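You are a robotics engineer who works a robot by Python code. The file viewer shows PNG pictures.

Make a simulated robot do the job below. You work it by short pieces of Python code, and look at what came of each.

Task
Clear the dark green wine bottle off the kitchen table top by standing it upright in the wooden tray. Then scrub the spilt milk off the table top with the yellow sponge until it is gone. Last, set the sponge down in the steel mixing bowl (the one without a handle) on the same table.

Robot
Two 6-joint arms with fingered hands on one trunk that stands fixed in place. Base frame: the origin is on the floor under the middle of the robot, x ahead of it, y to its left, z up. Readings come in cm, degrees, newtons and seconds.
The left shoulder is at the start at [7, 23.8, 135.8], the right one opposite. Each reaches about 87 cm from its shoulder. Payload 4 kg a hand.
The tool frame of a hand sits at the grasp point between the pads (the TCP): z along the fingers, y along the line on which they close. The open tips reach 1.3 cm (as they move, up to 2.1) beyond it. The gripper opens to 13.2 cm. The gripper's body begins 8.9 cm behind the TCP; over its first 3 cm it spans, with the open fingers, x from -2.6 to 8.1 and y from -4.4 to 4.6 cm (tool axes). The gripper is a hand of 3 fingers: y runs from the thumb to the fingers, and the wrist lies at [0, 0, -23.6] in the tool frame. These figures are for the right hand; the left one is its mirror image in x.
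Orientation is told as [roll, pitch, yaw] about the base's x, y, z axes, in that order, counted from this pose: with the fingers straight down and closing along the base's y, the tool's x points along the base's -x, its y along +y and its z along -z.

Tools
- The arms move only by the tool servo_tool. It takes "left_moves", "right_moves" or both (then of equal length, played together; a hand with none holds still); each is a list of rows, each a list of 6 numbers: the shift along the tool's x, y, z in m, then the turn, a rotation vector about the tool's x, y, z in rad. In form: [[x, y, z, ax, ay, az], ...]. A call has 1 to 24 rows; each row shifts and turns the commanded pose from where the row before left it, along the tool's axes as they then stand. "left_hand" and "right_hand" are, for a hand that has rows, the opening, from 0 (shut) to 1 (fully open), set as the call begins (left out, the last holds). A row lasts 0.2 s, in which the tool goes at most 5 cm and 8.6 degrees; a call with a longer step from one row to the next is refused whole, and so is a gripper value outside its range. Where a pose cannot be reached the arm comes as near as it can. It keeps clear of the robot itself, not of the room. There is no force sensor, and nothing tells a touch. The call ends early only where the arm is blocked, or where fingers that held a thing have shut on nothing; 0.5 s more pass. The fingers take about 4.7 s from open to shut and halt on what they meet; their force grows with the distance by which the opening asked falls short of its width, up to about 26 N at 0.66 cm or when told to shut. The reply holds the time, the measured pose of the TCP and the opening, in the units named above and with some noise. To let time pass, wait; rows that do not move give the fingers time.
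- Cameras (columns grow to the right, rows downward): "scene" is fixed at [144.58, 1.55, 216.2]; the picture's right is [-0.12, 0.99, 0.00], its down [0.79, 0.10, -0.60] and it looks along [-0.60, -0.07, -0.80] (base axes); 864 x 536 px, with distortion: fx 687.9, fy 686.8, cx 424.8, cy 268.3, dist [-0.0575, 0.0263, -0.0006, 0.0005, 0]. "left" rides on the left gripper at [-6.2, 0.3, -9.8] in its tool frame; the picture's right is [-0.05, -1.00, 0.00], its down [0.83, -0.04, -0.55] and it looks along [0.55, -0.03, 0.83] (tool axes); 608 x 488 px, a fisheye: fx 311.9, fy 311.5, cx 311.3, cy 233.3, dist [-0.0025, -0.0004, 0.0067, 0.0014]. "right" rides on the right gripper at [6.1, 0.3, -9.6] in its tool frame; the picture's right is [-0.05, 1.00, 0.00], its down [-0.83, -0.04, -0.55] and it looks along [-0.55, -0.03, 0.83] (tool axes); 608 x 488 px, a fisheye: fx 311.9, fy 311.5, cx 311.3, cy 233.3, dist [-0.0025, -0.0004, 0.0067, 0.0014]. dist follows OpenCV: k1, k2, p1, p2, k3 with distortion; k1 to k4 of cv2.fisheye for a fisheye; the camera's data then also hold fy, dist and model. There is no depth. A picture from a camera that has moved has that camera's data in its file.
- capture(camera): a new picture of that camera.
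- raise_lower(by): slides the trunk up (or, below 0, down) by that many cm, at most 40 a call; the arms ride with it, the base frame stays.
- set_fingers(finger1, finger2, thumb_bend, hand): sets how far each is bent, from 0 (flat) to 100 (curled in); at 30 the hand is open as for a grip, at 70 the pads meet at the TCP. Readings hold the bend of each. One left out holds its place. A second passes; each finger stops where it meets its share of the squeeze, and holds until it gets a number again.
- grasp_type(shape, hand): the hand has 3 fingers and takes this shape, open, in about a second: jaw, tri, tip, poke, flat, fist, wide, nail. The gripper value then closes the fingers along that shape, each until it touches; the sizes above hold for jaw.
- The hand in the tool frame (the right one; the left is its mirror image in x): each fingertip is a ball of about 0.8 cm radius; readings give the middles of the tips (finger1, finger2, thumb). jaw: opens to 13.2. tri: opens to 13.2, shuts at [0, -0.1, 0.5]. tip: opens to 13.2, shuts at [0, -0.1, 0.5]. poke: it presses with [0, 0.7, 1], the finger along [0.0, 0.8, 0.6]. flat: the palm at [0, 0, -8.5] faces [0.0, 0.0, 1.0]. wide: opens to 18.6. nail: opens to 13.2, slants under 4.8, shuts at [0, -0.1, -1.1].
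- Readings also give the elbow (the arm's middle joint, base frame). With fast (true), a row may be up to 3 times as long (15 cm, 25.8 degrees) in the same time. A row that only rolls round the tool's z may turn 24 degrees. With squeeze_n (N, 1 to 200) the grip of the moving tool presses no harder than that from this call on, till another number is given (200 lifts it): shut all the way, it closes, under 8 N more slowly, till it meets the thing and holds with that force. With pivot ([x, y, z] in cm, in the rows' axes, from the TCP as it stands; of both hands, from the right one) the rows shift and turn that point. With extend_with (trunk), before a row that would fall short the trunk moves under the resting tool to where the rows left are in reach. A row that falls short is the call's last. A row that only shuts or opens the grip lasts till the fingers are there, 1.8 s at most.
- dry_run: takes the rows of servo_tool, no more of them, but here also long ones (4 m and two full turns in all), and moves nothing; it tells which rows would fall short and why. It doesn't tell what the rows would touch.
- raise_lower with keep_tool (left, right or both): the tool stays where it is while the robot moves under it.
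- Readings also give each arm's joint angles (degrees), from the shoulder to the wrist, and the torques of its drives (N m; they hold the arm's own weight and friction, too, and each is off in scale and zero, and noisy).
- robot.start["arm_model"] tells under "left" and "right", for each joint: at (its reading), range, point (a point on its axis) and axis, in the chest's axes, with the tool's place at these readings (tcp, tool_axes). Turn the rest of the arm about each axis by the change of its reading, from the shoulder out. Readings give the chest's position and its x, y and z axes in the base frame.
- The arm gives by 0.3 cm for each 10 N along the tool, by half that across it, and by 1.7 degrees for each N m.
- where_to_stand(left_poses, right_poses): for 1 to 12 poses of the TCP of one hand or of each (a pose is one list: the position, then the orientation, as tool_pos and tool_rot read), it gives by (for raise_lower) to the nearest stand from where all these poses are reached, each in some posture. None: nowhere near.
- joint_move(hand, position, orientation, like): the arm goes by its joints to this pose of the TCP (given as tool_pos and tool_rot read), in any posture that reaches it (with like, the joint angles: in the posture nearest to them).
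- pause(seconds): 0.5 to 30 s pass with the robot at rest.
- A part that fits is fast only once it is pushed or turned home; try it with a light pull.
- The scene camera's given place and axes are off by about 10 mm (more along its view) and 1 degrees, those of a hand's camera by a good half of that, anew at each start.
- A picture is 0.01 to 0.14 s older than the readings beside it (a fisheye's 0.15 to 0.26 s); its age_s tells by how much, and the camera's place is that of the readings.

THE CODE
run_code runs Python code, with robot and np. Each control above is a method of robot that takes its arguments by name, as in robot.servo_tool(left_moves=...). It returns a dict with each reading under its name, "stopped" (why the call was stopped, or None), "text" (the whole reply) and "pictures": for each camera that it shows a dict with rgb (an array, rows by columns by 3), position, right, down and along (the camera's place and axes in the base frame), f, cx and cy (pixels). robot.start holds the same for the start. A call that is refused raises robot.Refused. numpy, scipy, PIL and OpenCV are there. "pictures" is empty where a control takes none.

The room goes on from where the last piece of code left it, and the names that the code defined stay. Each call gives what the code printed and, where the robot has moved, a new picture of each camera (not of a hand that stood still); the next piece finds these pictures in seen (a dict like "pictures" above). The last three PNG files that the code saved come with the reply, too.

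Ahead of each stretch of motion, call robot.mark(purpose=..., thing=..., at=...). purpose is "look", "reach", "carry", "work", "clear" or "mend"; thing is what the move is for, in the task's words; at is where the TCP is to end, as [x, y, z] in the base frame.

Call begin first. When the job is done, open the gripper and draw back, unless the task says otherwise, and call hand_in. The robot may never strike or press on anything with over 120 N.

Request:
begin()

```text
The code runs in /workdir/runs/start0.
t: 0.0
left_tool_pos: [41.19, 36.19, 121.78]
left_tool_rot: [0.0, 0.2, 0.0]
left_opening: 13.23
left_shape: jaw
left_bend: [30.0, 30.0, 30.0]
left_fingertips: [[-1.25, 7.41, 0.52], [1.16, 7.45, 0.5], [0.0, -7.56, 0.3]]
left_joint angles: [-8.7, 140.1, 0.0, 119.2, -47.2, 59.9, -68.8]
left_joint torques: [7.48, 9.01, -0.05, -3.92, -0.13, -0.1, -0.02]
left_elbow: [13.81, 44.34, 159.54]
right_tool_pos: [37.81, -48.83, 126.68]
right_tool_rot: [0.0, 0.0, 0.0]
right_opening: 13.19
right_shape: jaw
right_bend: [30.0, 30.0, 30.0]
right_fingertips: [[1.18, 7.39, 0.5], [-1.25, 7.45, 0.46], [-0.07, -7.44, 0.36]]
right_joint angles: [26.3, 89.0, 0.0, 108.3, -82.2, 115.2, 110.2]
right_joint torques: [8.3, 10.2, 1.06, -0.96, 0.1, 0.01, -0.09]
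right_elbow: [10.1, -55.58, 136.53]
trunk travel left (down, up): [-80.3, 13.7]
chest position: [0.22, -0.17, 135.7]
chest axes: [[1.0, 0.0, -0.0018], [0.0, 1.0, 0.0005], [0.0018, -0.0005, 1.0]]
at 0 s; pictures: scene, right, left
```

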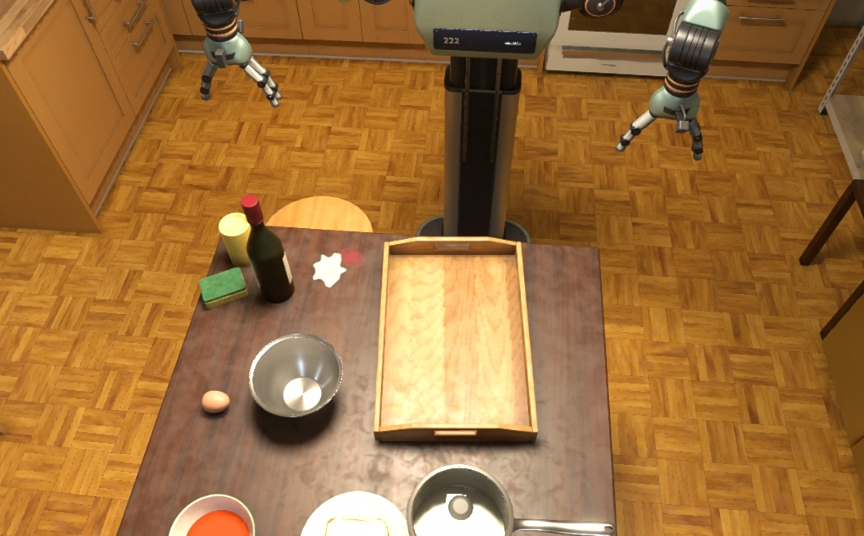

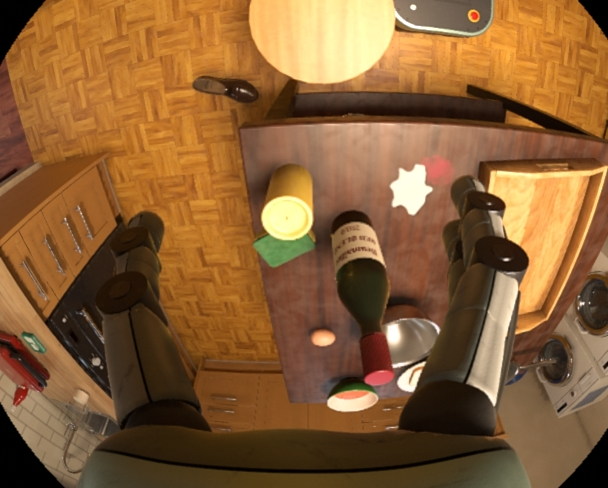

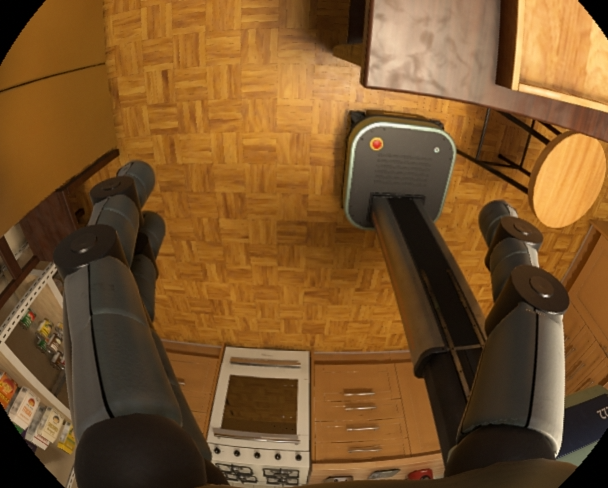

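```python
import cv2, json
from PIL import Image
S=robot.start
print(S.keys())
for k,p in S['pictures'].items():
    print(k,{a:(b if a!='rgb' else b.shape) for a,b in p.items()})
print(S['arm_model'])
P0=S['pictures']
def crop(p,x0,y0,x1,y1,s,name,step=20):
    im=p['rgb'] if isinstance(p,dict) else p
    c=cv2.resize(np.ascontiguousarray(im[y0:y1,x0:x1]),None,fx=s,fy=s,interpolation=cv2.INTER_CUBIC)
    for x in range((x0//step+1)*step,x1,step):
        X=int((x-x0+.5)*s); cv2.line(c,(X,0),(X,8),(0,255,255),1); cv2.putText(c,str(x),(X-12,20),0,.4,(0,255,255),1)
        for y in range((y0//step+1)*step,y1,step):
            Y=int((y-y0+.5)*s); cv2.circle(c,(X,Y),1,(0,255,255),-1)
    for y in range((y0//step+1)*step,y1,step):
        Y=int((y-y0+.5)*s); cv2.line(c,(0,Y),(8,Y),(0,255,255),1); cv2.putText(c,str(y),(10,Y+4),0,.4,(0,255,255),1)
    Image.fromarray(c).save(name)
crop(P0['scene'],180,180,400,430,5,'a.png')
crop(P0['right'],230,100,500,420,4,'b.png')
crop(P0['scene'],360,220,630,460,4,'c.png')
```

```text
dict_keys(['stopped', 'text', 't', 'left_tool_pos', 'left_tool_rot', 'left_opening', 'left_shape', 'left_bend', 'left_fingertips', 'left_joint angles', 'left_joint torques', 'left_elbow', 'right_tool_pos', 'right_tool_rot', 'right_opening', 'right_shape', 'right_bend', 'right_fingertips', 'right_joint angles', 'right_joint torques', 'right_elbow', 'trunk travel left (down, up)', 'chest position', 'chest axes', 'pictures', 'arm_model'])
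scene {'position': array([144.58,   1.55, 216.2 ]), 'right': array([-0.1244,  0.9922,  0.    ]), 'down': array([ 0.7935,  0.0995, -0.6004]), 'along': array([-0.5958, -0.0747, -0.7997]), 'f': 687.9, 'cx': 424.8, 'cy': 268.3, 'fy': 686.8, 'dist': array([-0.0575,  0.0263, -0.0006,  0.0005,  0.    ]), 'model': 'radial', 'age_s': 0.094, 'rgb': (536, 864, 3)}
right {'position': array([ 31.85, -48.57, 136.11]), 'right': array([ 0.0515,  0.9987, -0.0014]), 'down': array([ 0.831 , -0.042 ,  0.5546]), 'along': array([ 0.5539, -0.0297, -0.8321]), 'f': 311.9, 'cx': 311.3, 'cy': 233.3, 'fy': 311.5, 'dist': array([-0.0025, -0.0004,  0.0067,  0.0014]), 'model': 'fisheye', 'age_s': 0.177, 'rgb': (488, 608, 3)}
left {'position': array([ 47.35,  36.58, 131.47]), 'right': array([ 5.080e-02, -9.988e-01, -3.000e-04]), 'down': array([-0.8305, -0.0424,  0.5554]), 'along': array([-0.5547, -0.028 , -0.8316]), 'f': 311.9, 'cx': 311.3, 'cy': 233.3, 'fy': 311.5, 'dist': array([-0.0025, -0.0004,  0.0067,  0.0014]), 'model': 'fisheye', 'age_s': 0.153, 'rgb': (488, 608, 3)}
{'left': {'at': [-8.72, 140.06, 0.0, 119.15, -47.2, 59.86, -68.8], 'range': [[-66.0, 170.0], [-23.0, 147.0], [0.0, 0.0], [2.0, 144.0], [-164.0, 164.0], [-115.0, 115.0], [-172.0, 172.0]], 'point': [[6.76, 16.85, 0.05], [6.76, 23.83, 0.04], [7.87, 30.01, 7.33], [13.4, 44.42, 23.88], [23.29, 42.94, 20.6], [40.62, 36.23, 9.88], [40.63, 36.22, 4.38]], 'axis': [[0.0, -1.0, 0.0005], [0.9887, -0.0001, -0.1498], [0.0, 0.0, 0.0], [-0.0962, 0.7664, -0.6351], [-0.8076, 0.313, 0.4999], [0.3616, 0.9323, 0.0005], [-0.0026, 0.0005, 1.0]], 'slides': [False, False, False, False, False, False, False], 'tcp': [40.68, 36.21, -13.76], 'tool_axes': [[-1.0, 0.0001, -0.0026], [0.0001, 1.0, -0.0005], [0.0026, -0.0005, -1.0]]}, 'right': {'at': [26.31, 89.03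, 0.0, 108.27, -82.17, 115.15, 110.22], 'range': [[-66.0, 170.0], [-23.0, 147.0], [0.0, 0.0], [2.0, 144.0], [-164.0, 164.0], [-115.0, 115.0], [-172.0, 172.0]], 'point': [[6.76, -16.72, 0.06], [6.76, -23.7, 0.07], [6.83, -33.32, -0.08], [9.68, -55.75, 0.93], [19.11, -55.43, 5.61], [37.3, -48.7, 14.77], [37.31, -48.71, 9.27]], 'axis': [[0.0, -1.0, 0.0005], [-0.8956, -0.0002, -0.4448], [0.0, 0.0, 0.0], [-0.4447, -0.0165, 0.8955], [0.8481, 0.3137, 0.427], [-0.3459, 0.9383, -0.0024], [0.0029, -0.0015, -1.0]], 'slides': [False, False, False, False, False, False, False], 'tcp': [37.37, -48.73, -8.86], 'tool_axes': [[-1.0, -0.0003, -0.0029], [-0.0003, 1.0, -0.0015], [0.0029, -0.0015, -1.0]]}}
at 0 s; pictures: a.png, b.png, c.png
```

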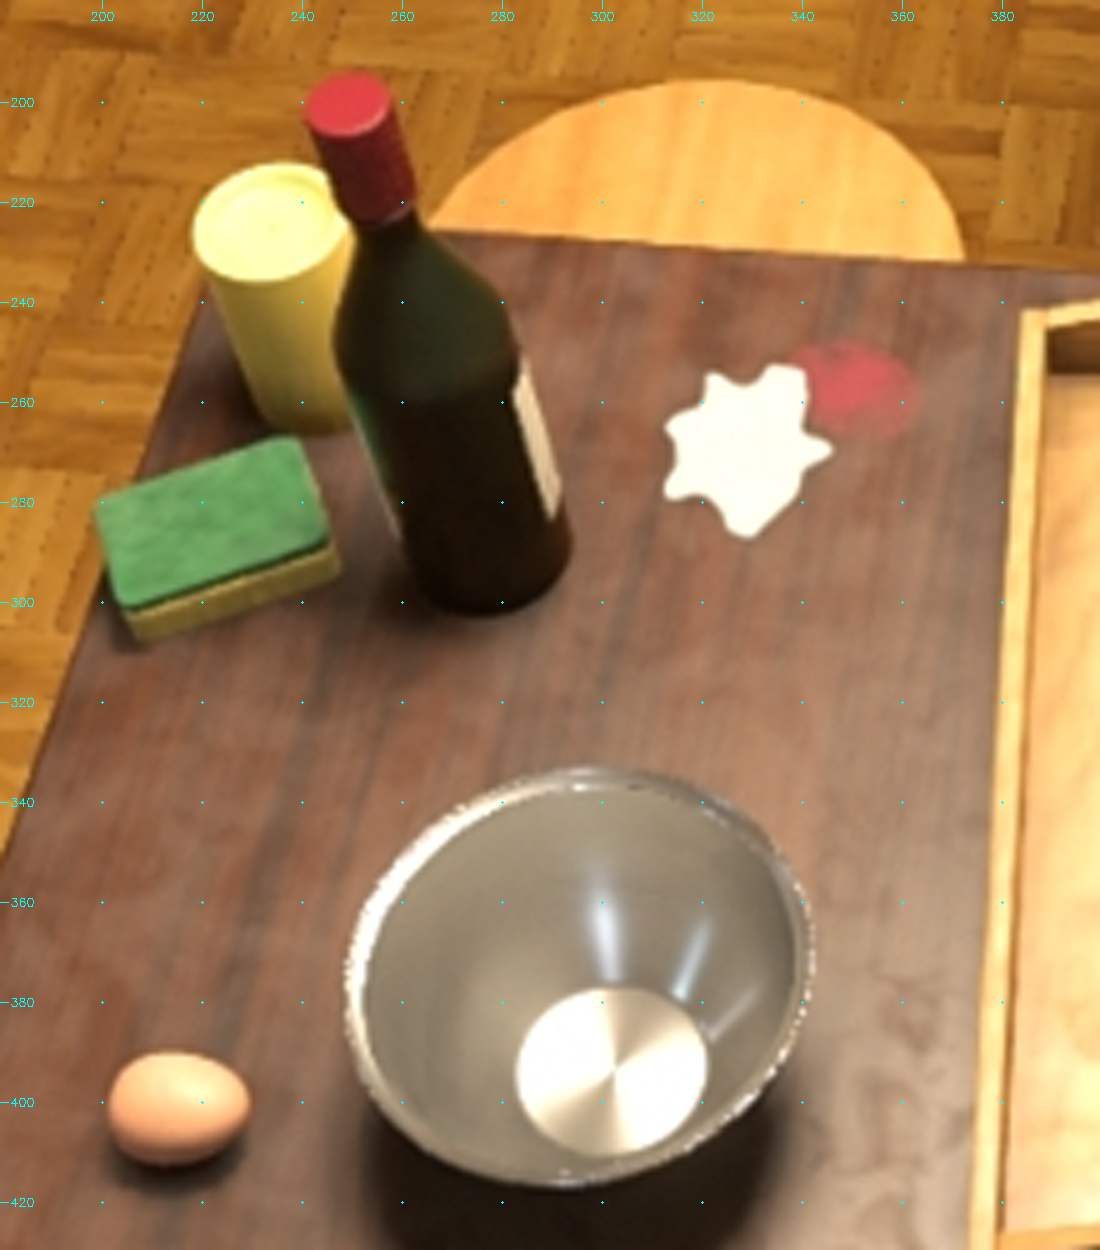

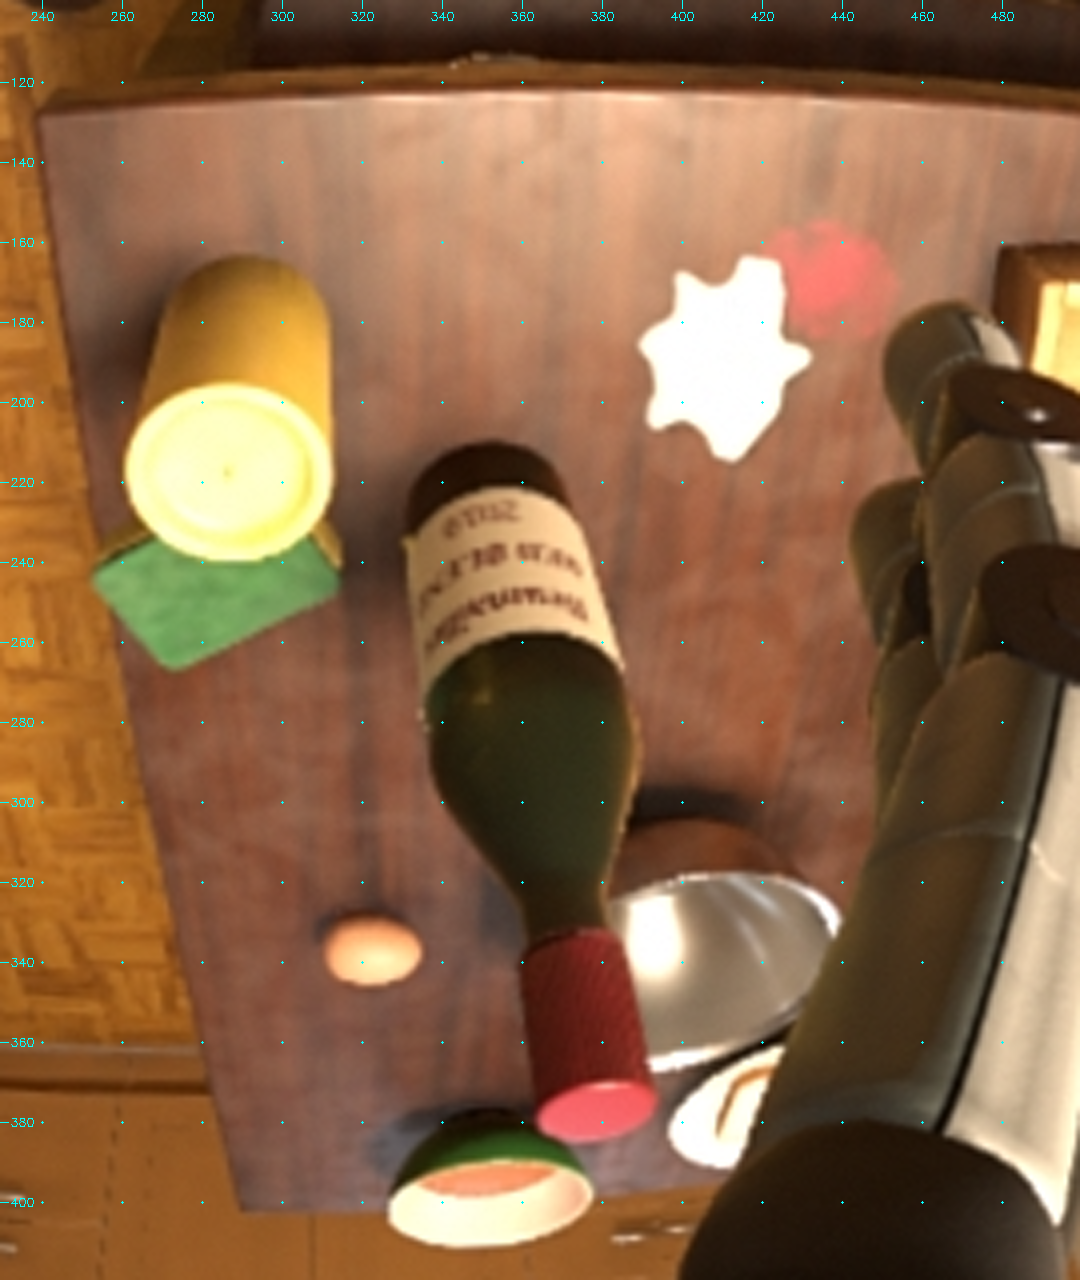

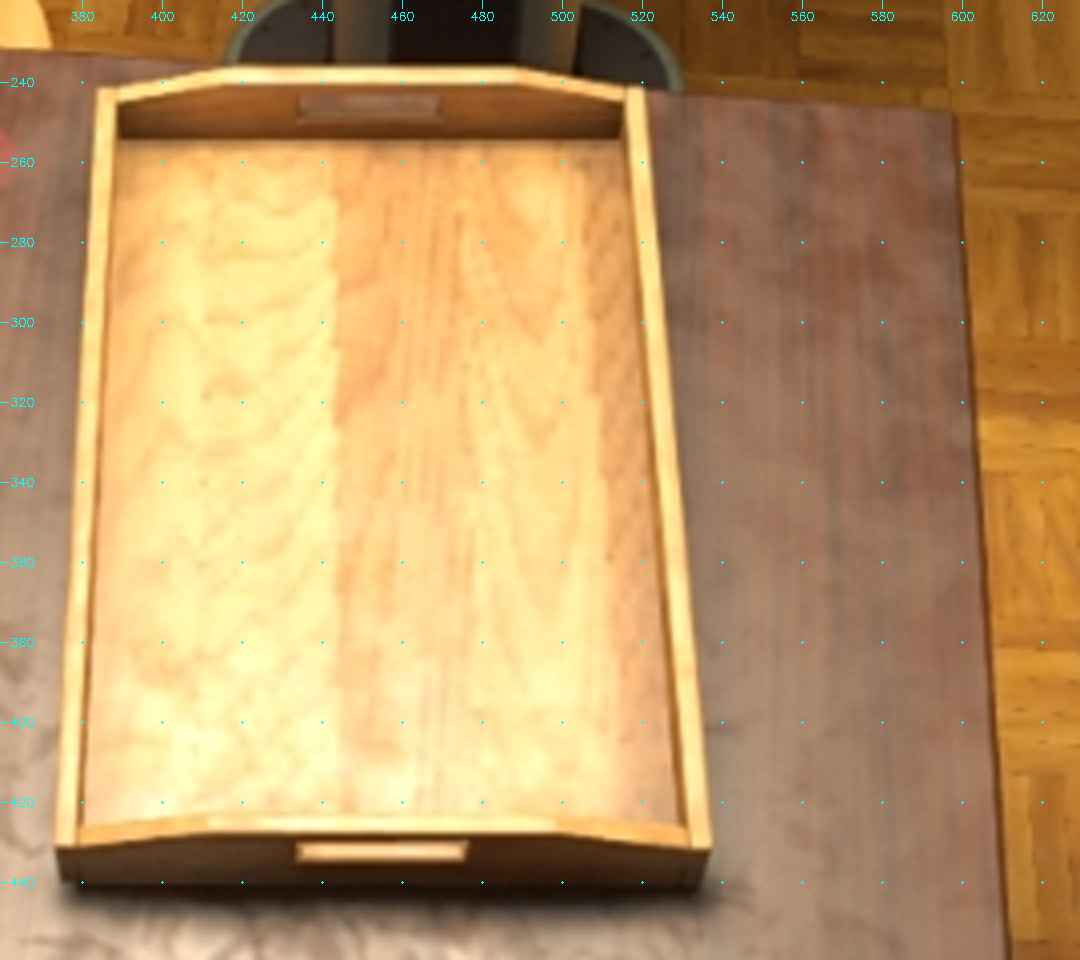

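```python
from scipy.spatial.transform import Rotation as Rot, Slerp
from scipy.optimize import least_squares
np.set_printoptions(precision=2,suppress=True,linewidth=150)
def Kof(p): return np.array([[p['f'],0,p['cx']],[0,p['fy'],p['cy']],[0,0,1.]])
def Rof(p): return np.array([p['right'],p['down'],p['along']]).T
def rayc(p,uv):
    a=np.array(uv,float).reshape(1,1,2)
    n=(cv2.fisheye.undistortPoints(a,Kof(p),np.array(p['dist'])) if p['model']=='fisheye' else cv2.undistortPoints(a,Kof(p),np.array(p['dist']))).ravel()
    d=np.array([n[0],n[1],1.]); return d/np.linalg.norm(d)
def ray(p,uv): return np.array(p['position'],float),Rof(p)@rayc(p,uv)
def proj(p,X):
    X=np.atleast_2d(np.array(X,float)); c=(X-p['position'])@Rof(p)
    if p['model']=='fisheye':
        r=np.hypot(c[:,0],c[:,1]); t=np.arctan2(r,c[:,2]); k=p['dist']
        td=t*(1+k[0]*t**2+k[1]*t**4+k[2]*t**6+k[3]*t**8)
        o=np.c_[p['f']*td*c[:,0]/r+p['cx'],p['fy']*td*c[:,1]/r+p['cy']]
    else: o=cv2.projectPoints(c,np.zeros(3),np.zeros(3),Kof(p),np.array(p['dist']))[0].reshape(-1,2)
    return o if len(o)>1 else o[0]
def tri(*obs):
    A=np.zeros((3,3));b=np.zeros(3);rs=[ray(p,uv) for p,uv in obs]
    for o,d in rs:
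        M=np.eye(3)-np.outer(d,d);A+=M;b+=M@o
    X=np.linalg.solve(A,b)
    return X,[round(float(np.linalg.norm(np.cross(X-o,d))),2) for o,d in rs]
def onz(p,uv,z):
    o,d=ray(p,uv); return o+d*(z-o[2])/d[2]
sa=lambda x,y:(180+x/5-.5,180+y/5-.5)
rb=lambda x,y:(230+x/4-.5,100+y/4-.5)
sc=lambda x,y:(360+x/4-.5,220+y/4-.5)
pairs={'captop':(sa(348,104),rb(596,1111)),'ycup':(sa(267,220),rb(227,471)),'m1':(sa(832,450),rb(811,356)),'m2':(sa(746,537),rb(731,462)),
'm3':(sa(666,496),rb(650,427)),'m4':(sa(709,374),rb(678,271)),'m5':(sa(666,427),rb(640,346)),'egg':(sa(178,1108),rb(373,950)),
'sp1':(sa(122,607),rb(174,671)),'sp2':(sa(332,540),rb(341,590)),'sp3':(sa(94,502),rb(90,577)),'tray':(sc(97,88),rb(1040,283))}
for k,(a,b) in pairs.items(): print(k,*tri((P0['scene'],a),(P0['right'],b)))
crop(P0['left'],340,0,608,240,4,'a.png')
crop(P0['right'],440,120,608,400,4,'b.png')
```

```text
captop [ 60.89 -42.88 119.81] [0.25, 0.25]
ycup [ 52.15 -52.79 101.52] [0.13, 0.13]
m1 [ 53.87 -28.62  90.43] [0.69, 0.69]
m2 [ 59.04 -31.61  90.34] [0.73, 0.73]
m3 [ 57.19 -35.6   90.36] [0.62, 0.62]
m4 [ 50.06 -35.05  90.38] [0.52, 0.52]
m5 [ 53.35 -36.39  90.4 ] [0.56, 0.56]
egg [ 89.92 -48.23  91.66] [0.81, 0.81]
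sp1 [ 67.5  -57.04  92.86] [0.4, 0.4]
sp2 [ 63.08 -49.05  93.05] [0.65, 0.65]
sp3 [ 62.15 -60.08  92.83] [0.38, 0.38]
tray [ 48.43 -20.6   94.86] [0.84, 0.84]
at 0 s; pictures: a.png, b.png
```

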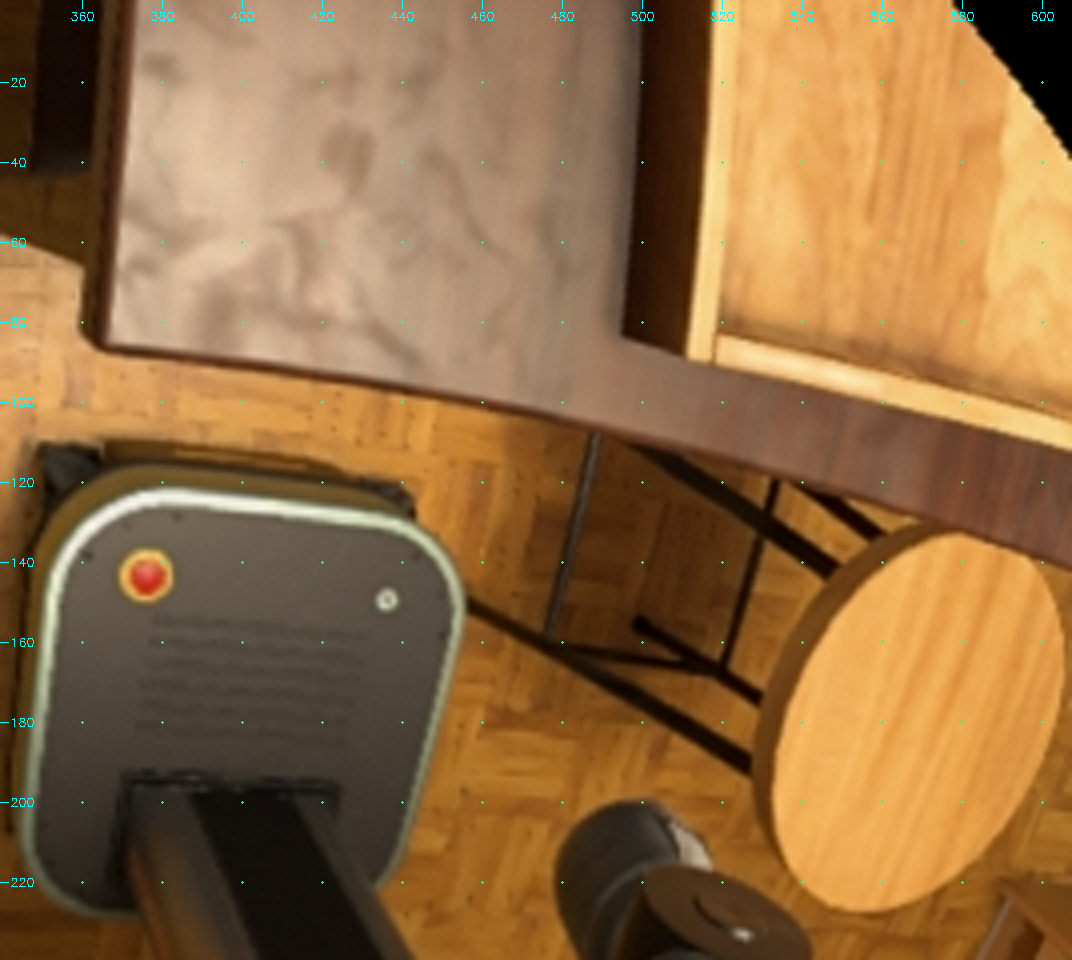

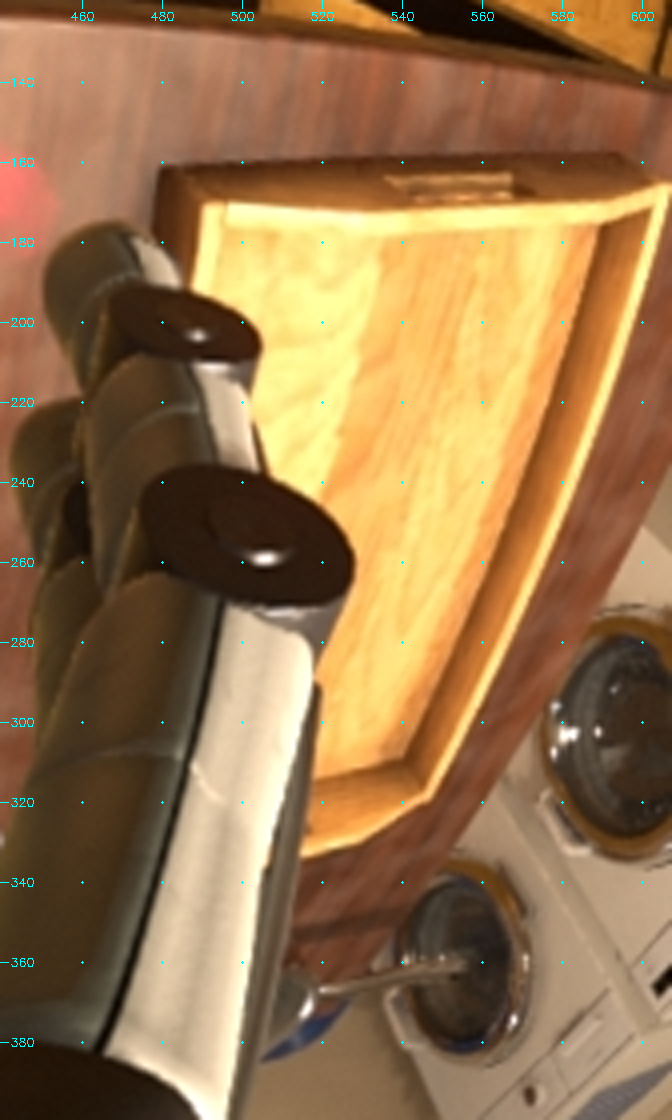

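```python
R0=np.diag([-1.,1,-1])
def Rtool(rpy): return Rot.from_euler('xyz',rpy,degrees=True).as_matrix()@R0
def rpyof(R): return Rot.from_matrix(R@R0.T).as_euler('xyz',degrees=True)
def tips(r,h): return np.array(r[h+'_tool_pos'])+np.array(r[h+'_fingertips'])@Rtool(r[h+'_tool_rot']).T
for h in ('left','right'):
    print(h,tips(S,h),proj(P0['scene'],tips(S,h)),proj(P0[h],tips(S,h)))
crop(P0['scene'],180,20,300,120,8,'a.png',10)
crop(P0['scene'],600,70,720,170,8,'b.png',10)
```

```text
left [[ 42.44  43.6  121.26]
 [ 40.03  43.64 121.28]
 [ 41.19  28.63 121.48]] [[702.42 167.1 ]
 [701.21 158.47]
 [625.65 154.83]] [[131.07 186.39]
 [142.48 236.12]
 [488.46 231.11]]
right [[ 36.63 -41.44 126.18]
 [ 39.06 -41.38 126.22]
 [ 37.88 -56.27 126.32]] [[281.59  92.63]
 [278.82 100.16]
 [209.76  90.69]] [[498.24 186.9 ]
 [486.52 238.03]
 [136.34 231.04]]
at 0 s; pictures: a.png, b.png
```

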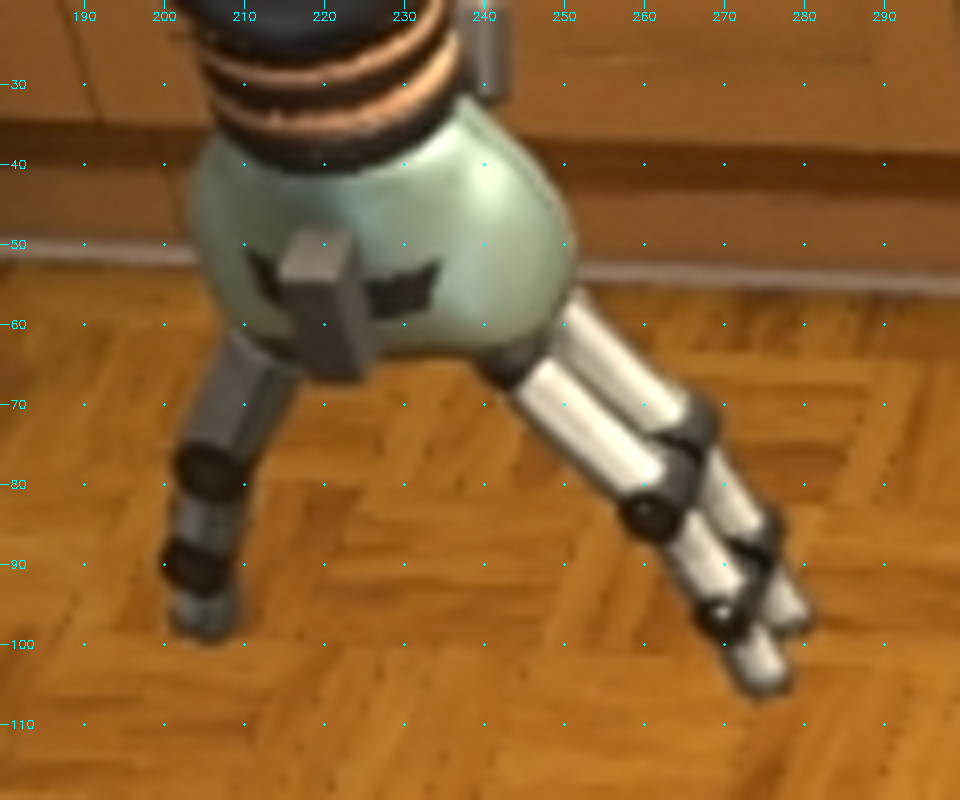

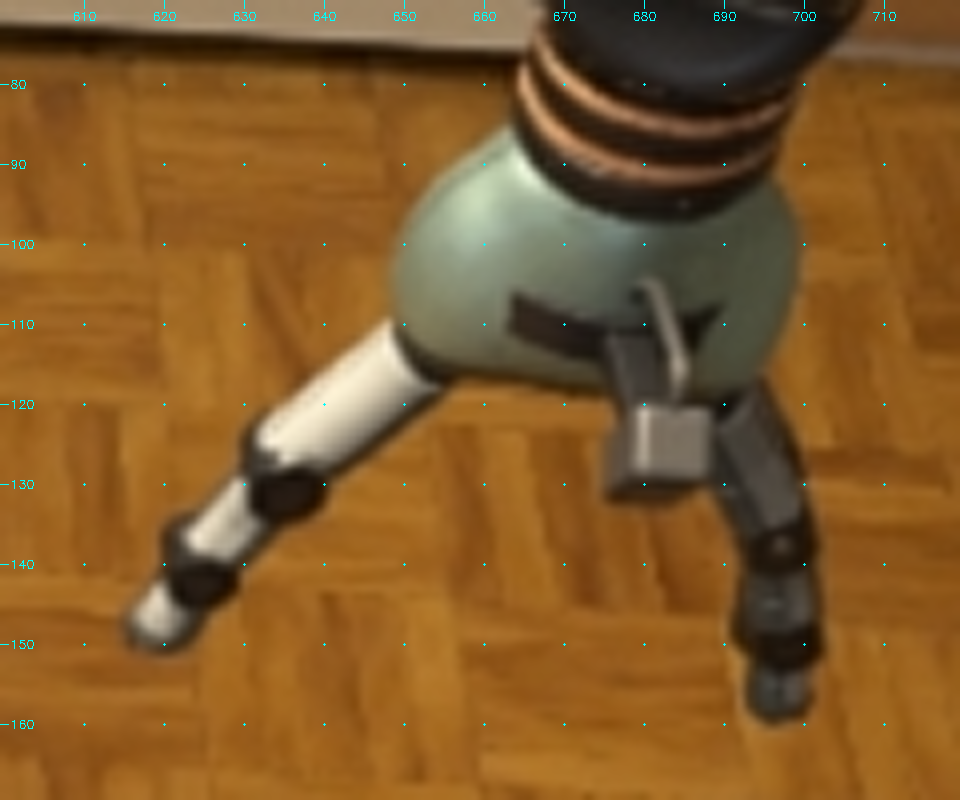

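```python
la=lambda x,y:(340+x/4-.5,0+y/4-.5)
rb2=lambda x,y:(440+x/4-.5,120+y/4-.5)
VIEW={'s0':('scene',P0['scene']),'r0':('right',P0['right']),'l0':('left',P0['left'])}
OBS={k:{'s0':a,'r0':b} for k,(a,b) in pairs.items()}
OBS['trayNL']={'s0':sc(643,87),'l0':la(688,359),'r0':rb2(671,184)}
OBS['trayFL']={'s0':sc(710,850),'r0':rb2(432,799)}
OBS['tabNL']={'s0':sc(955,114),'l0':la(104,348)}
KNOWN=[]
for X,uv in zip(tips(S,'right'),[(277.5,95.0),(274.7,102.8),(205,95.7)]): KNOWN.append(('s0',X,uv))
tl=tips(S,'left'); KNOWN+=[('s0',tl[0],(696.7,156)),('s0',tl[2],(619.7,147))]
TABLEPTS=['m1','m2','m3','m4','m5','tabNL']
CORR={c:np.zeros(6) for c in('scene','right','left')}
def corr(p,c):
    v=CORR[c] if isinstance(c,str) else c
    R=Rof(p); q=dict(p); q['position']=np.array(p['position'])+R@v[:3]
    R2=R@Rot.from_rotvec(np.radians(v[3:])).as_matrix(); q['right'],q['down'],q['along']=R2.T; return q
def BA():
    global CORR,PTS,ZT
    names=list(OBS); X0=np.array([tri(*[(VIEW[v][1],uv) for v,uv in OBS[n].items()])[0] for n in names])
    def res(x):
        C={'scene':x[:6],'right':x[6:12],'left':x[12:18]}; zt=x[18]; X=x[19:].reshape(-1,3)
        V={k:corr(p,C[c]) for k,(c,p) in VIEW.items()}
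        r=[x[:6]/np.array([.7,.7,1.2,.8,.8,.8]),x[6:12]/.4,x[12:18]/.4]
        for n,Xi in zip(names,X):
            for v,uv in OBS[n].items(): r.append((proj(V[v],Xi)-uv)/(.6 if v[0]=='s' else 1.0))
            if n in TABLEPTS: r.append([(Xi[2]-zt)/.1])
        for v,Xk,uv in KNOWN: r.append((proj(V[v],Xk)-uv)/(.8 if v[0]=='s' else 3))
        return np.concatenate(r)
    s=least_squares(res,np.r_[np.zeros(18),90,X0.ravel()],loss='soft_l1',f_scale=2)
    x=s.x; CORR={'scene':x[:6],'right':x[6:12],'left':x[12:18]}; ZT=x[18]
    PTS=dict(zip(names,x[19:].reshape(-1,3)))
    sd=np.sqrt(np.diag(np.linalg.inv(s.jac.T@s.jac)))
    print(CORR,'ZT',ZT,sd[18],'rms',np.sqrt(np.mean(s.fun**2)),np.abs(s.fun).max())
    for i,n in enumerate(names): print(n,PTS[n],sd[19+3*i:22+3*i])
BA()
crop(P0['right'],90,180,210,300,8,'a.png',10)
crop(P0['right'],420,160,540,280,8,'b.png',10)
```

```text
{'scene': array([-0.24,  0.14, -1.13, -0.21,  0.11,  1.75]), 'right': array([ 0.39,  0.12, -1.53, -0.08,  0.43,  0.06]), 'left': array([-0.19,  0.28,  0.19, -0.18, -0.25,  0.17])} ZT 90.84617656991125 0.38841539365064665 rms 0.5978787587596779 3.822093879350899
captop [ 61.08 -42.26 120.81] [0.28 0.2  0.29]
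ycup [ 51.93 -52.34 102.3 ] [0.29 0.22 0.36]
m1 [ 53.99 -27.97  90.84] [0.31 0.18 0.39]
m2 [ 59.2  -31.05  90.85] [0.3  0.19 0.4 ]
m3 [ 57.27 -35.08  90.86] [0.3  0.19 0.39]
m4 [ 50.06 -34.44  90.83] [0.32 0.19 0.39]
m5 [ 53.37 -35.84  90.85] [0.31 0.19 0.39]
egg [ 90.09 -48.14  92.88] [0.28 0.28 0.5 ]
sp1 [ 67.38 -56.81  93.91] [0.3  0.26 0.43]
sp2 [ 63.04 -48.65  93.88] [0.3  0.24 0.42]
sp3 [ 61.93 -59.78  93.85] [0.31 0.27 0.42]
tray [ 48.53 -19.71  95.15] [0.31 0.16 0.4 ]
trayNL [46.   11.22 95.32] [0.32 0.16 0.39]
trayFL [91.67 15.2  95.15] [0.29 0.21 0.59]
tabNL [42.63 29.75 90.84] [0.35 0.19 0.4 ]
at 0 s; pictures: a.png, b.png
```

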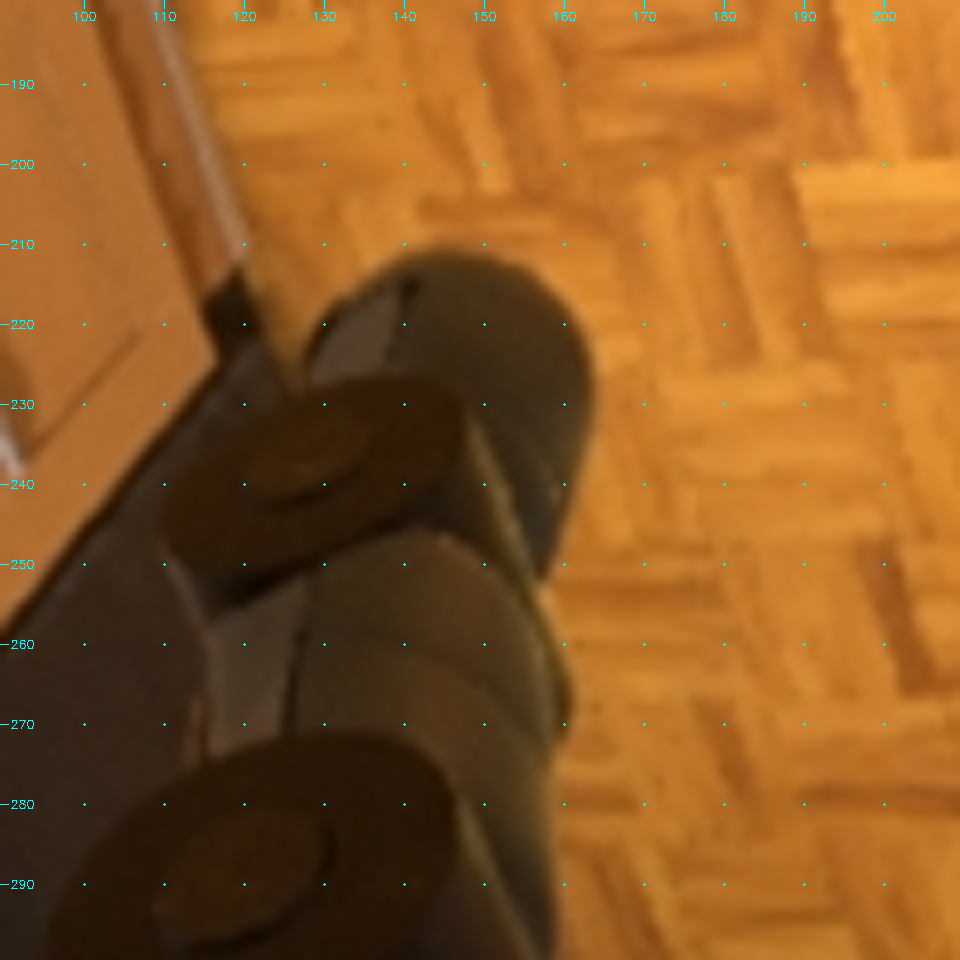

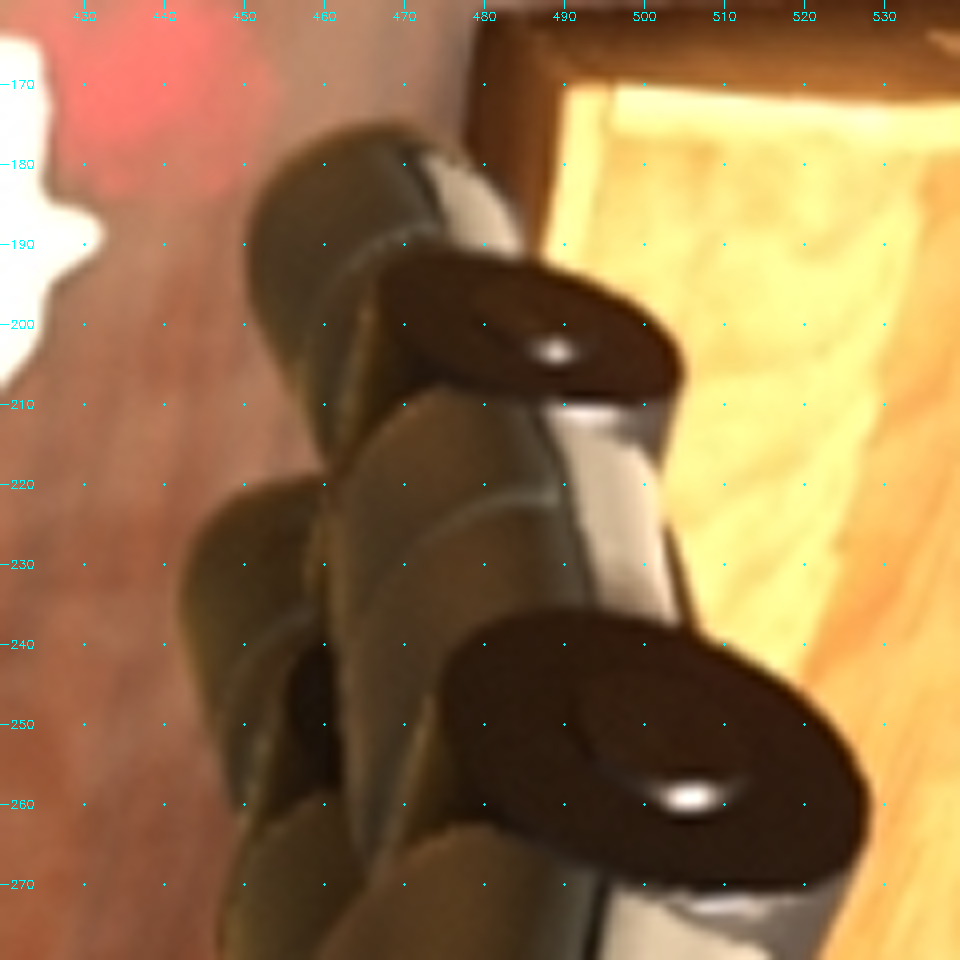

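```python
for X,uv in zip(tips(S,'right'),[(468.5,193),(458.5,235.5),(145.5,229.5)]): KNOWN.append(('r0',X,uv))
for X,uv in zip(tips(S,'left'),[(137,179),(148,228),(497,219)]): KNOWN.append(('l0',X,uv))
BA()
cs=corr(P0['scene'],'scene');cr=corr(P0['right'],'right')
print(proj(cr,tips(S,'right')))
def circ(c,r,z,n=40):
    t=np.linspace(0,2*np.pi,n); return np.c_[c[0]+r*np.cos(t),c[1]+r*np.sin(t),np.full(n,z)]
def overlay(p,curves,box,s,name):
    x0,y0,x1,y1=box
    c=cv2.resize(np.ascontiguousarray(p['rgb'][y0:y1,x0:x1]),None,fx=s,fy=s,interpolation=cv2.INTER_CUBIC)
    for C in curves:
        q=((np.atleast_2d(proj(p,C))-[x0,y0]+.5)*s).astype(np.int32)
        if len(q)>1: cv2.polylines(c,[q],False,(0,255,255),1)
        else: cv2.circle(c,tuple(int(v) for v in q[0]),3,(255,0,255),-1)
    Image.fromarray(c).save(name)
B=PTS['captop'];Y=PTS['ycup']
cv=[circ(B,3.7,ZT),circ(B,3.7,ZT+17),circ(B,1.6,B[2]),circ(B,1.6,B[2]-5),circ(Y,3.2,Y[2]),circ(Y,3.2,ZT)]
overlay(cs,cv,(180,180,400,430),5,'a.png');overlay(cr,cv,(230,100,500,420),4,'b.png')
print('bowl bottom',onz(cs,sa(612,1071),ZT+.3))
for z in (7,8,9,10):
    Q=np.array([onz(cs,sa(*u),ZT+z) for u in [(345,990),(590,766),(817,960),(570,1189),(410,850),(750,1110),(755,830),(400,1120)]])
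    s=least_squares(lambda v:np.hypot(Q[:,0]-v[0],Q[:,1]-v[1])-v[2],[85,-30,9]);print(z,s.x)
print('table edge',onz(cr,rb(36,117),ZT),onz(cr,rb(140,770),ZT),onz(cr,rb(900,100),ZT))
print('tray',onz(cs,sc(56,848),95.2),'floor',onz(cs,sc(120,139),ZT+.8),onz(cs,sc(620,139),ZT+.8))
print('red',onz(cs,sa(850,385),ZT))
```

```text
{'scene': array([-0.22,  0.16, -1.12, -0.19,  0.11,  1.75]), 'right': array([ 0.42,  0.02, -1.67, -0.1 ,  0.35,  0.02]), 'left': array([-0.28,  0.35,  0.13, -0.19, -0.32,  0.33])} ZT 90.76946788847694 0.23196729411958403 rms 0.5974211521849315 4.16861401568554
captop [ 61.05 -42.24 120.8 ] [0.19 0.13 0.16]
ycup [ 51.86 -52.38 102.24] [0.18 0.16 0.23]
m1 [ 53.91 -27.98  90.77] [0.21 0.15 0.24]
m2 [ 59.12 -31.06  90.78] [0.21 0.16 0.24]
m3 [ 57.19 -35.09  90.78] [0.21 0.16 0.24]
m4 [ 49.97 -34.46  90.75] [0.21 0.15 0.24]
m5 [ 53.29 -35.86  90.78] [0.21 0.15 0.24]
egg [ 90.05 -48.15  92.85] [0.24 0.23 0.38]
sp1 [ 67.33 -56.84  93.86] [0.23 0.2  0.29]
sp2 [ 62.98 -48.68  93.83] [0.22 0.19 0.28]
sp3 [ 61.86 -59.83  93.8 ] [0.22 0.2  0.29]
tray [ 48.44 -19.71  95.08] [0.2  0.15 0.27]
trayNL [45.89 11.22 95.26] [0.21 0.15 0.27]
trayFL [91.61 15.21 95.07] [0.25 0.2  0.48]
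tabNL [42.55 29.79 90.76] [0.22 0.15 0.25]
[[468.33 190.5 ]
 [459.52 236.6 ]
 [145.19 230.44]]
bowl bottom [ 85.92 -31.61  91.07]
7 [ 84.9  -31.94   9.19]
8 [ 85.41 -31.66   9.11]
9 [ 85.92 -31.38   9.04]
10 [ 86.42 -31.1    8.96]
table edge [ 42.23 -59.71  90.77] [ 76.6  -60.01  90.77] [ 42.27 -25.34  90.77]
tray [ 94.35 -15.42  95.2 ] floor [ 49.25 -18.45  91.57] [46.77 10.28 91.57]
red [ 50.1  -27.78  90.77]
at 0 s; pictures: a.png, b.png
```

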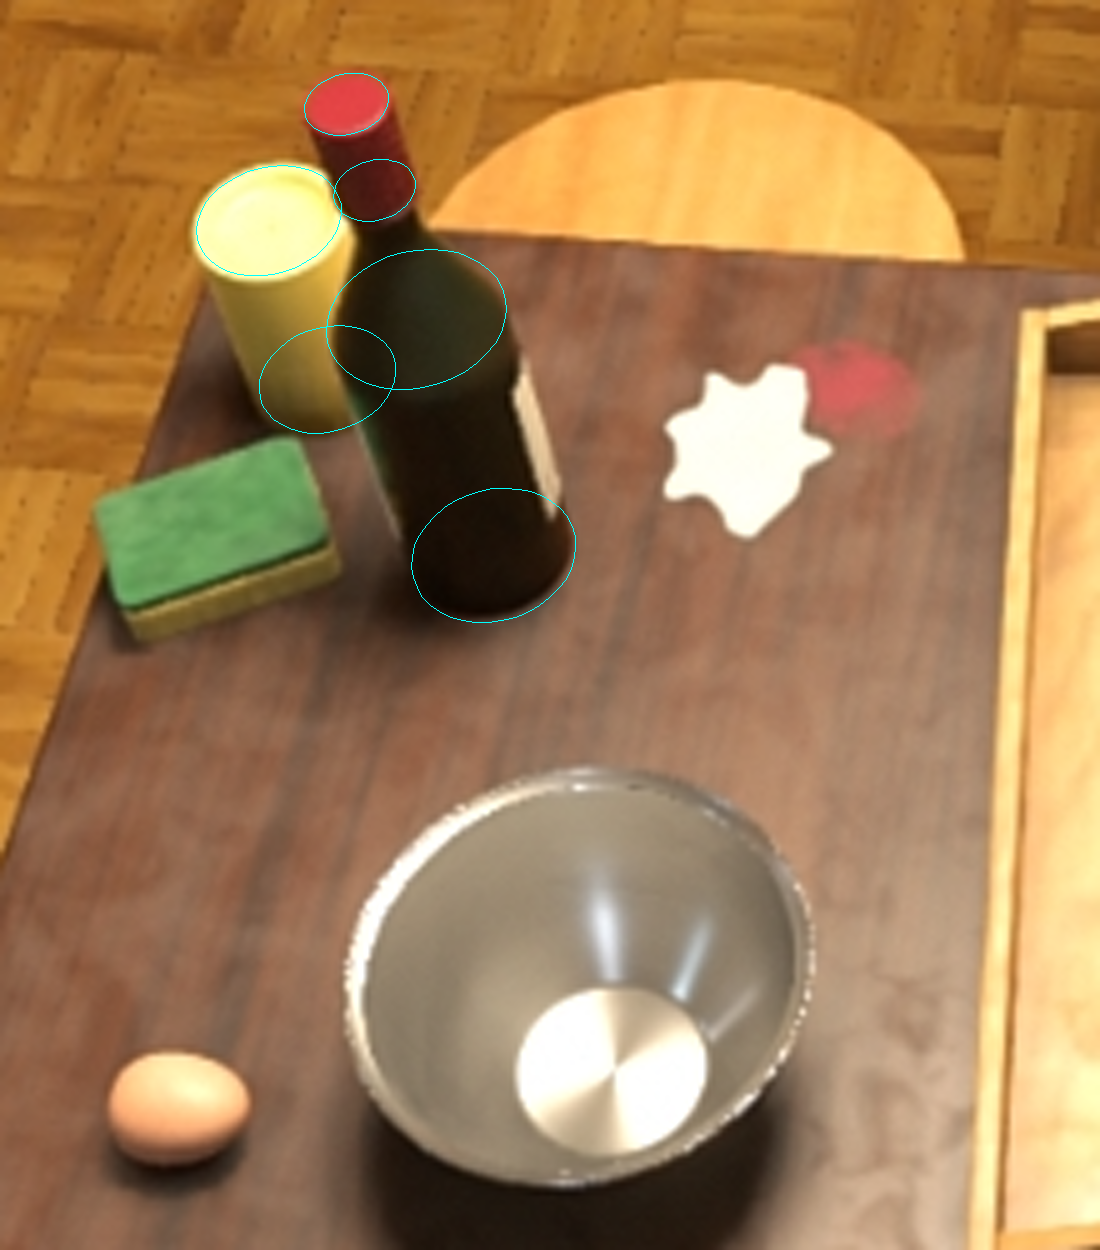

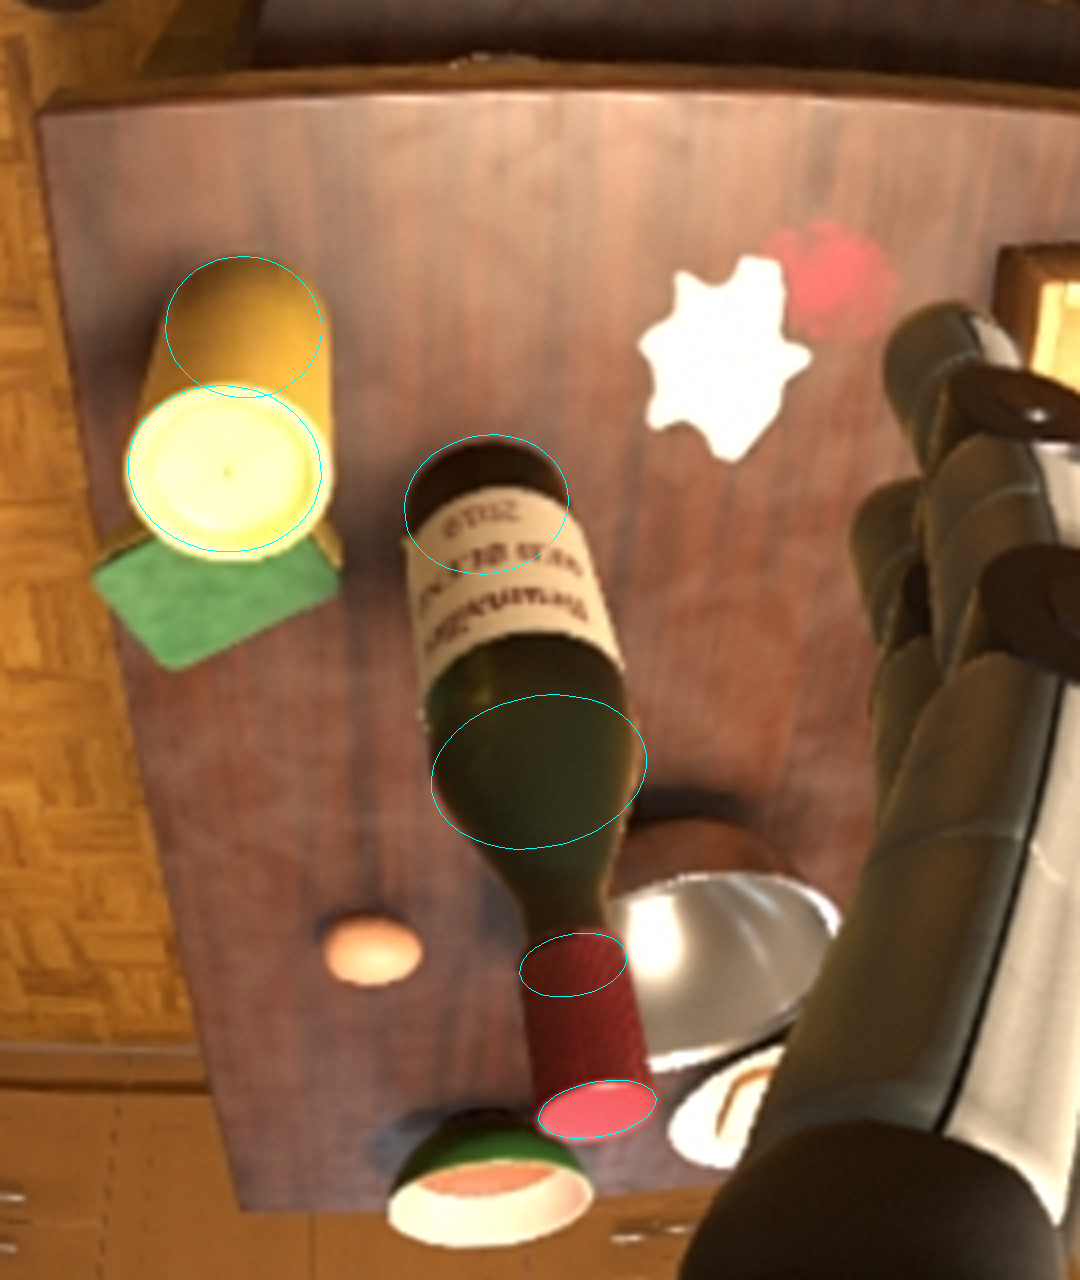

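```python
AM=S['arm_model']['right']
def fk(q,chest=np.array([.22,-.17,135.7])):
    R=np.eye(3);t=np.zeros(3);pts=[]
    for i in range(7):
        a=np.array(AM['axis'][i]);p=np.array(AM['point'][i]);pts.append(R@p+t)
        if np.linalg.norm(a)<.5: continue
        Ri=Rot.from_rotvec(a/np.linalg.norm(a)*np.radians(q[i]-AM['at'][i])).as_matrix()
        t=R@(p-Ri@p)+t;R=R@Ri
    C=np.array(S['chest axes']).T
    return chest+C@(R@np.array(AM['tcp'])+t),C@R@np.array(AM['tool_axes']).T,chest+np.array(pts)@C.T
IDX=[0,1,3,4,5,6];LO=np.array(AM['range'])[IDX,0];HI=np.array(AM['range'])[IDX,1]
def ik(p,R,q0,cz=135.7):
    ch=np.array([.22,-.17,cz])
    def full(x): q=np.zeros(7);q[IDX]=x;return q
    def f(x):
        a,b,_=fk(full(x),ch); return np.r_[a-p,30*Rot.from_matrix(R.T@b).as_rotvec()]
    s=least_squares(f,np.clip(np.array(q0)[IDX],LO+.01,HI-.01),bounds=(LO,HI))
    return full(s.x),np.linalg.norm(s.fun),fk(full(s.x),ch)[2][3]
def Rt(yaw,tilt=0,head=0):
    ax=np.array([np.sin(np.radians(head)),-np.cos(np.radians(head)),0])
    return Rot.from_rotvec(ax*np.radians(tilt)).as_matrix()@Rtool([0,0,yaw])
q=S['right_joint angles']
for p,R,cz in [((50,-45,124),Rt(10),135.7),((61,-42.2,117.3),Rt(16),135.7),((61,-42.2,125),Rt(16),135.7),((60,-24,125),Rt(16),135.7),((60,-6,125),Rt(16),135.7),((60,-6,118),Rt(16),135.7),((60,-6,127),Rt(16),135.7),
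  ((62.4,-54.3,108),Rt(118),135.7),((62.4,-54.3,93),Rt(118),135.7),((62.4,-54.3,93),Rt(118),125),((62.4,-54.3,93),Rt(118),116),((62.4,-54.3,108),Rt(118),116),((50,-32,93),Rt(90),135.7),((50,-32,93),Rt(90),116),((50,-32,103),Rt(90),116),((60,-32,93),Rt(90),116),((85.8,-31.5,106),Rt(174,42,-6),116),((85.8,-31.5,96),Rt(174,42,-6),116)]:
    q,e,el=ik(np.array(p,float),R,q,cz);print(p,cz,q,round(e,2),el)
```

```text
(50, -45, 124) 135.7 [  30.92   67.21    0.    106.33 -102.44  115.     98.67] 7.76 [ 15.92 -53.42 126.63]
(61, -42.2, 117.3) 135.7 [  66.78   23.55    0.     48.89 -164.    115.     59.4 ] 5.4 [ 35.16 -36.68 126.9 ]
(61, -42.2, 125) 135.7 [  81.11   24.13    0.     34.98 -164.    115.     57.19] 8.11 [ 36.34 -36.97 134.18]
(60, -24, 125) 135.7 [  94.04    5.58    0.     14.23 -164.    115.     74.4 ] 11.13 [ 38.59 -26.99 140.97]
(60, -6, 125) 135.7 [ 102.32  -14.29    0.      2.   -164.    109.77   92.48] 8.37 [ 36.68 -15.96 145.29]
(60, -6, 118) 135.7 [  95.13  -13.38    0.      2.   -164.    104.06   90.2 ] 9.82 [ 37.77 -16.45 141.51]
(60, -6, 127) 135.7 [ 104.33  -14.47    0.      2.   -164.    111.22   92.98] 7.87 [ 36.31 -15.86 146.32]
(62.4, -54.3, 108) 135.7 [  62.77   31.54    0.     39.64 -164.    104.    -52.3 ] 1.5 [ 32.64 -40.64 125.9 ]
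(62.4, -54.3, 93) 135.7 [  58.51   28.6     0.     21.2  -164.     80.85  -54.9 ] 2.13 [ 32.54 -39.21 123.59]
(62.4, -54.3, 93) 125 [  60.86   30.77    0.     35.44 -164.     98.18  -52.79] 1.35 [ 32.49 -40.27 114.25]
(62.4, -54.3, 93) 116 [  65.44   32.31    0.     43.23 -164.    109.68  -51.98] 1.92 [ 32.86 -41.   107.51]
(62.4, -54.3, 108) 116 [  80.69   33.99    0.     39.18 -164.    115.    -53.78] 6.26 [ 33.69 -41.79 114.69]
(50, -32, 93) 135.7 [  18.46   15.03    0.     94.07 -164.    112.27    1.36] 0.33 [ 19.62 -32.18 107.33]
(50, -32, 93) 116 [  20.75   44.98    0.    116.43 -120.04  115.     25.16] 8.46 [ 17.81 -46.53  95.9 ]
(50, -32, 103) 116 [  28.93   58.03    0.    120.43 -101.33  115.     34.76] 10.98 [ 17.81 -51.06 102.64]
(60, -32, 93) 116 [  53.56   14.38    0.     65.52 -164.    115.     -3.94] 6.95 [ 33.73 -31.83 100.01]
(85.8, -31.5, 106) 116 [  79.32   11.03    0.     32.41 -164.     68.7   -97.84] 5.69 [ 38.45 -30.   113.15]
(85.8, -31.5, 96) 116 [  85.67    9.57    0.      2.   -164.     45.56 -103.34] 4.67 [ 38.72 -29.2  116.64]
at 0 s; pictures: none, as the robot has not moved
```

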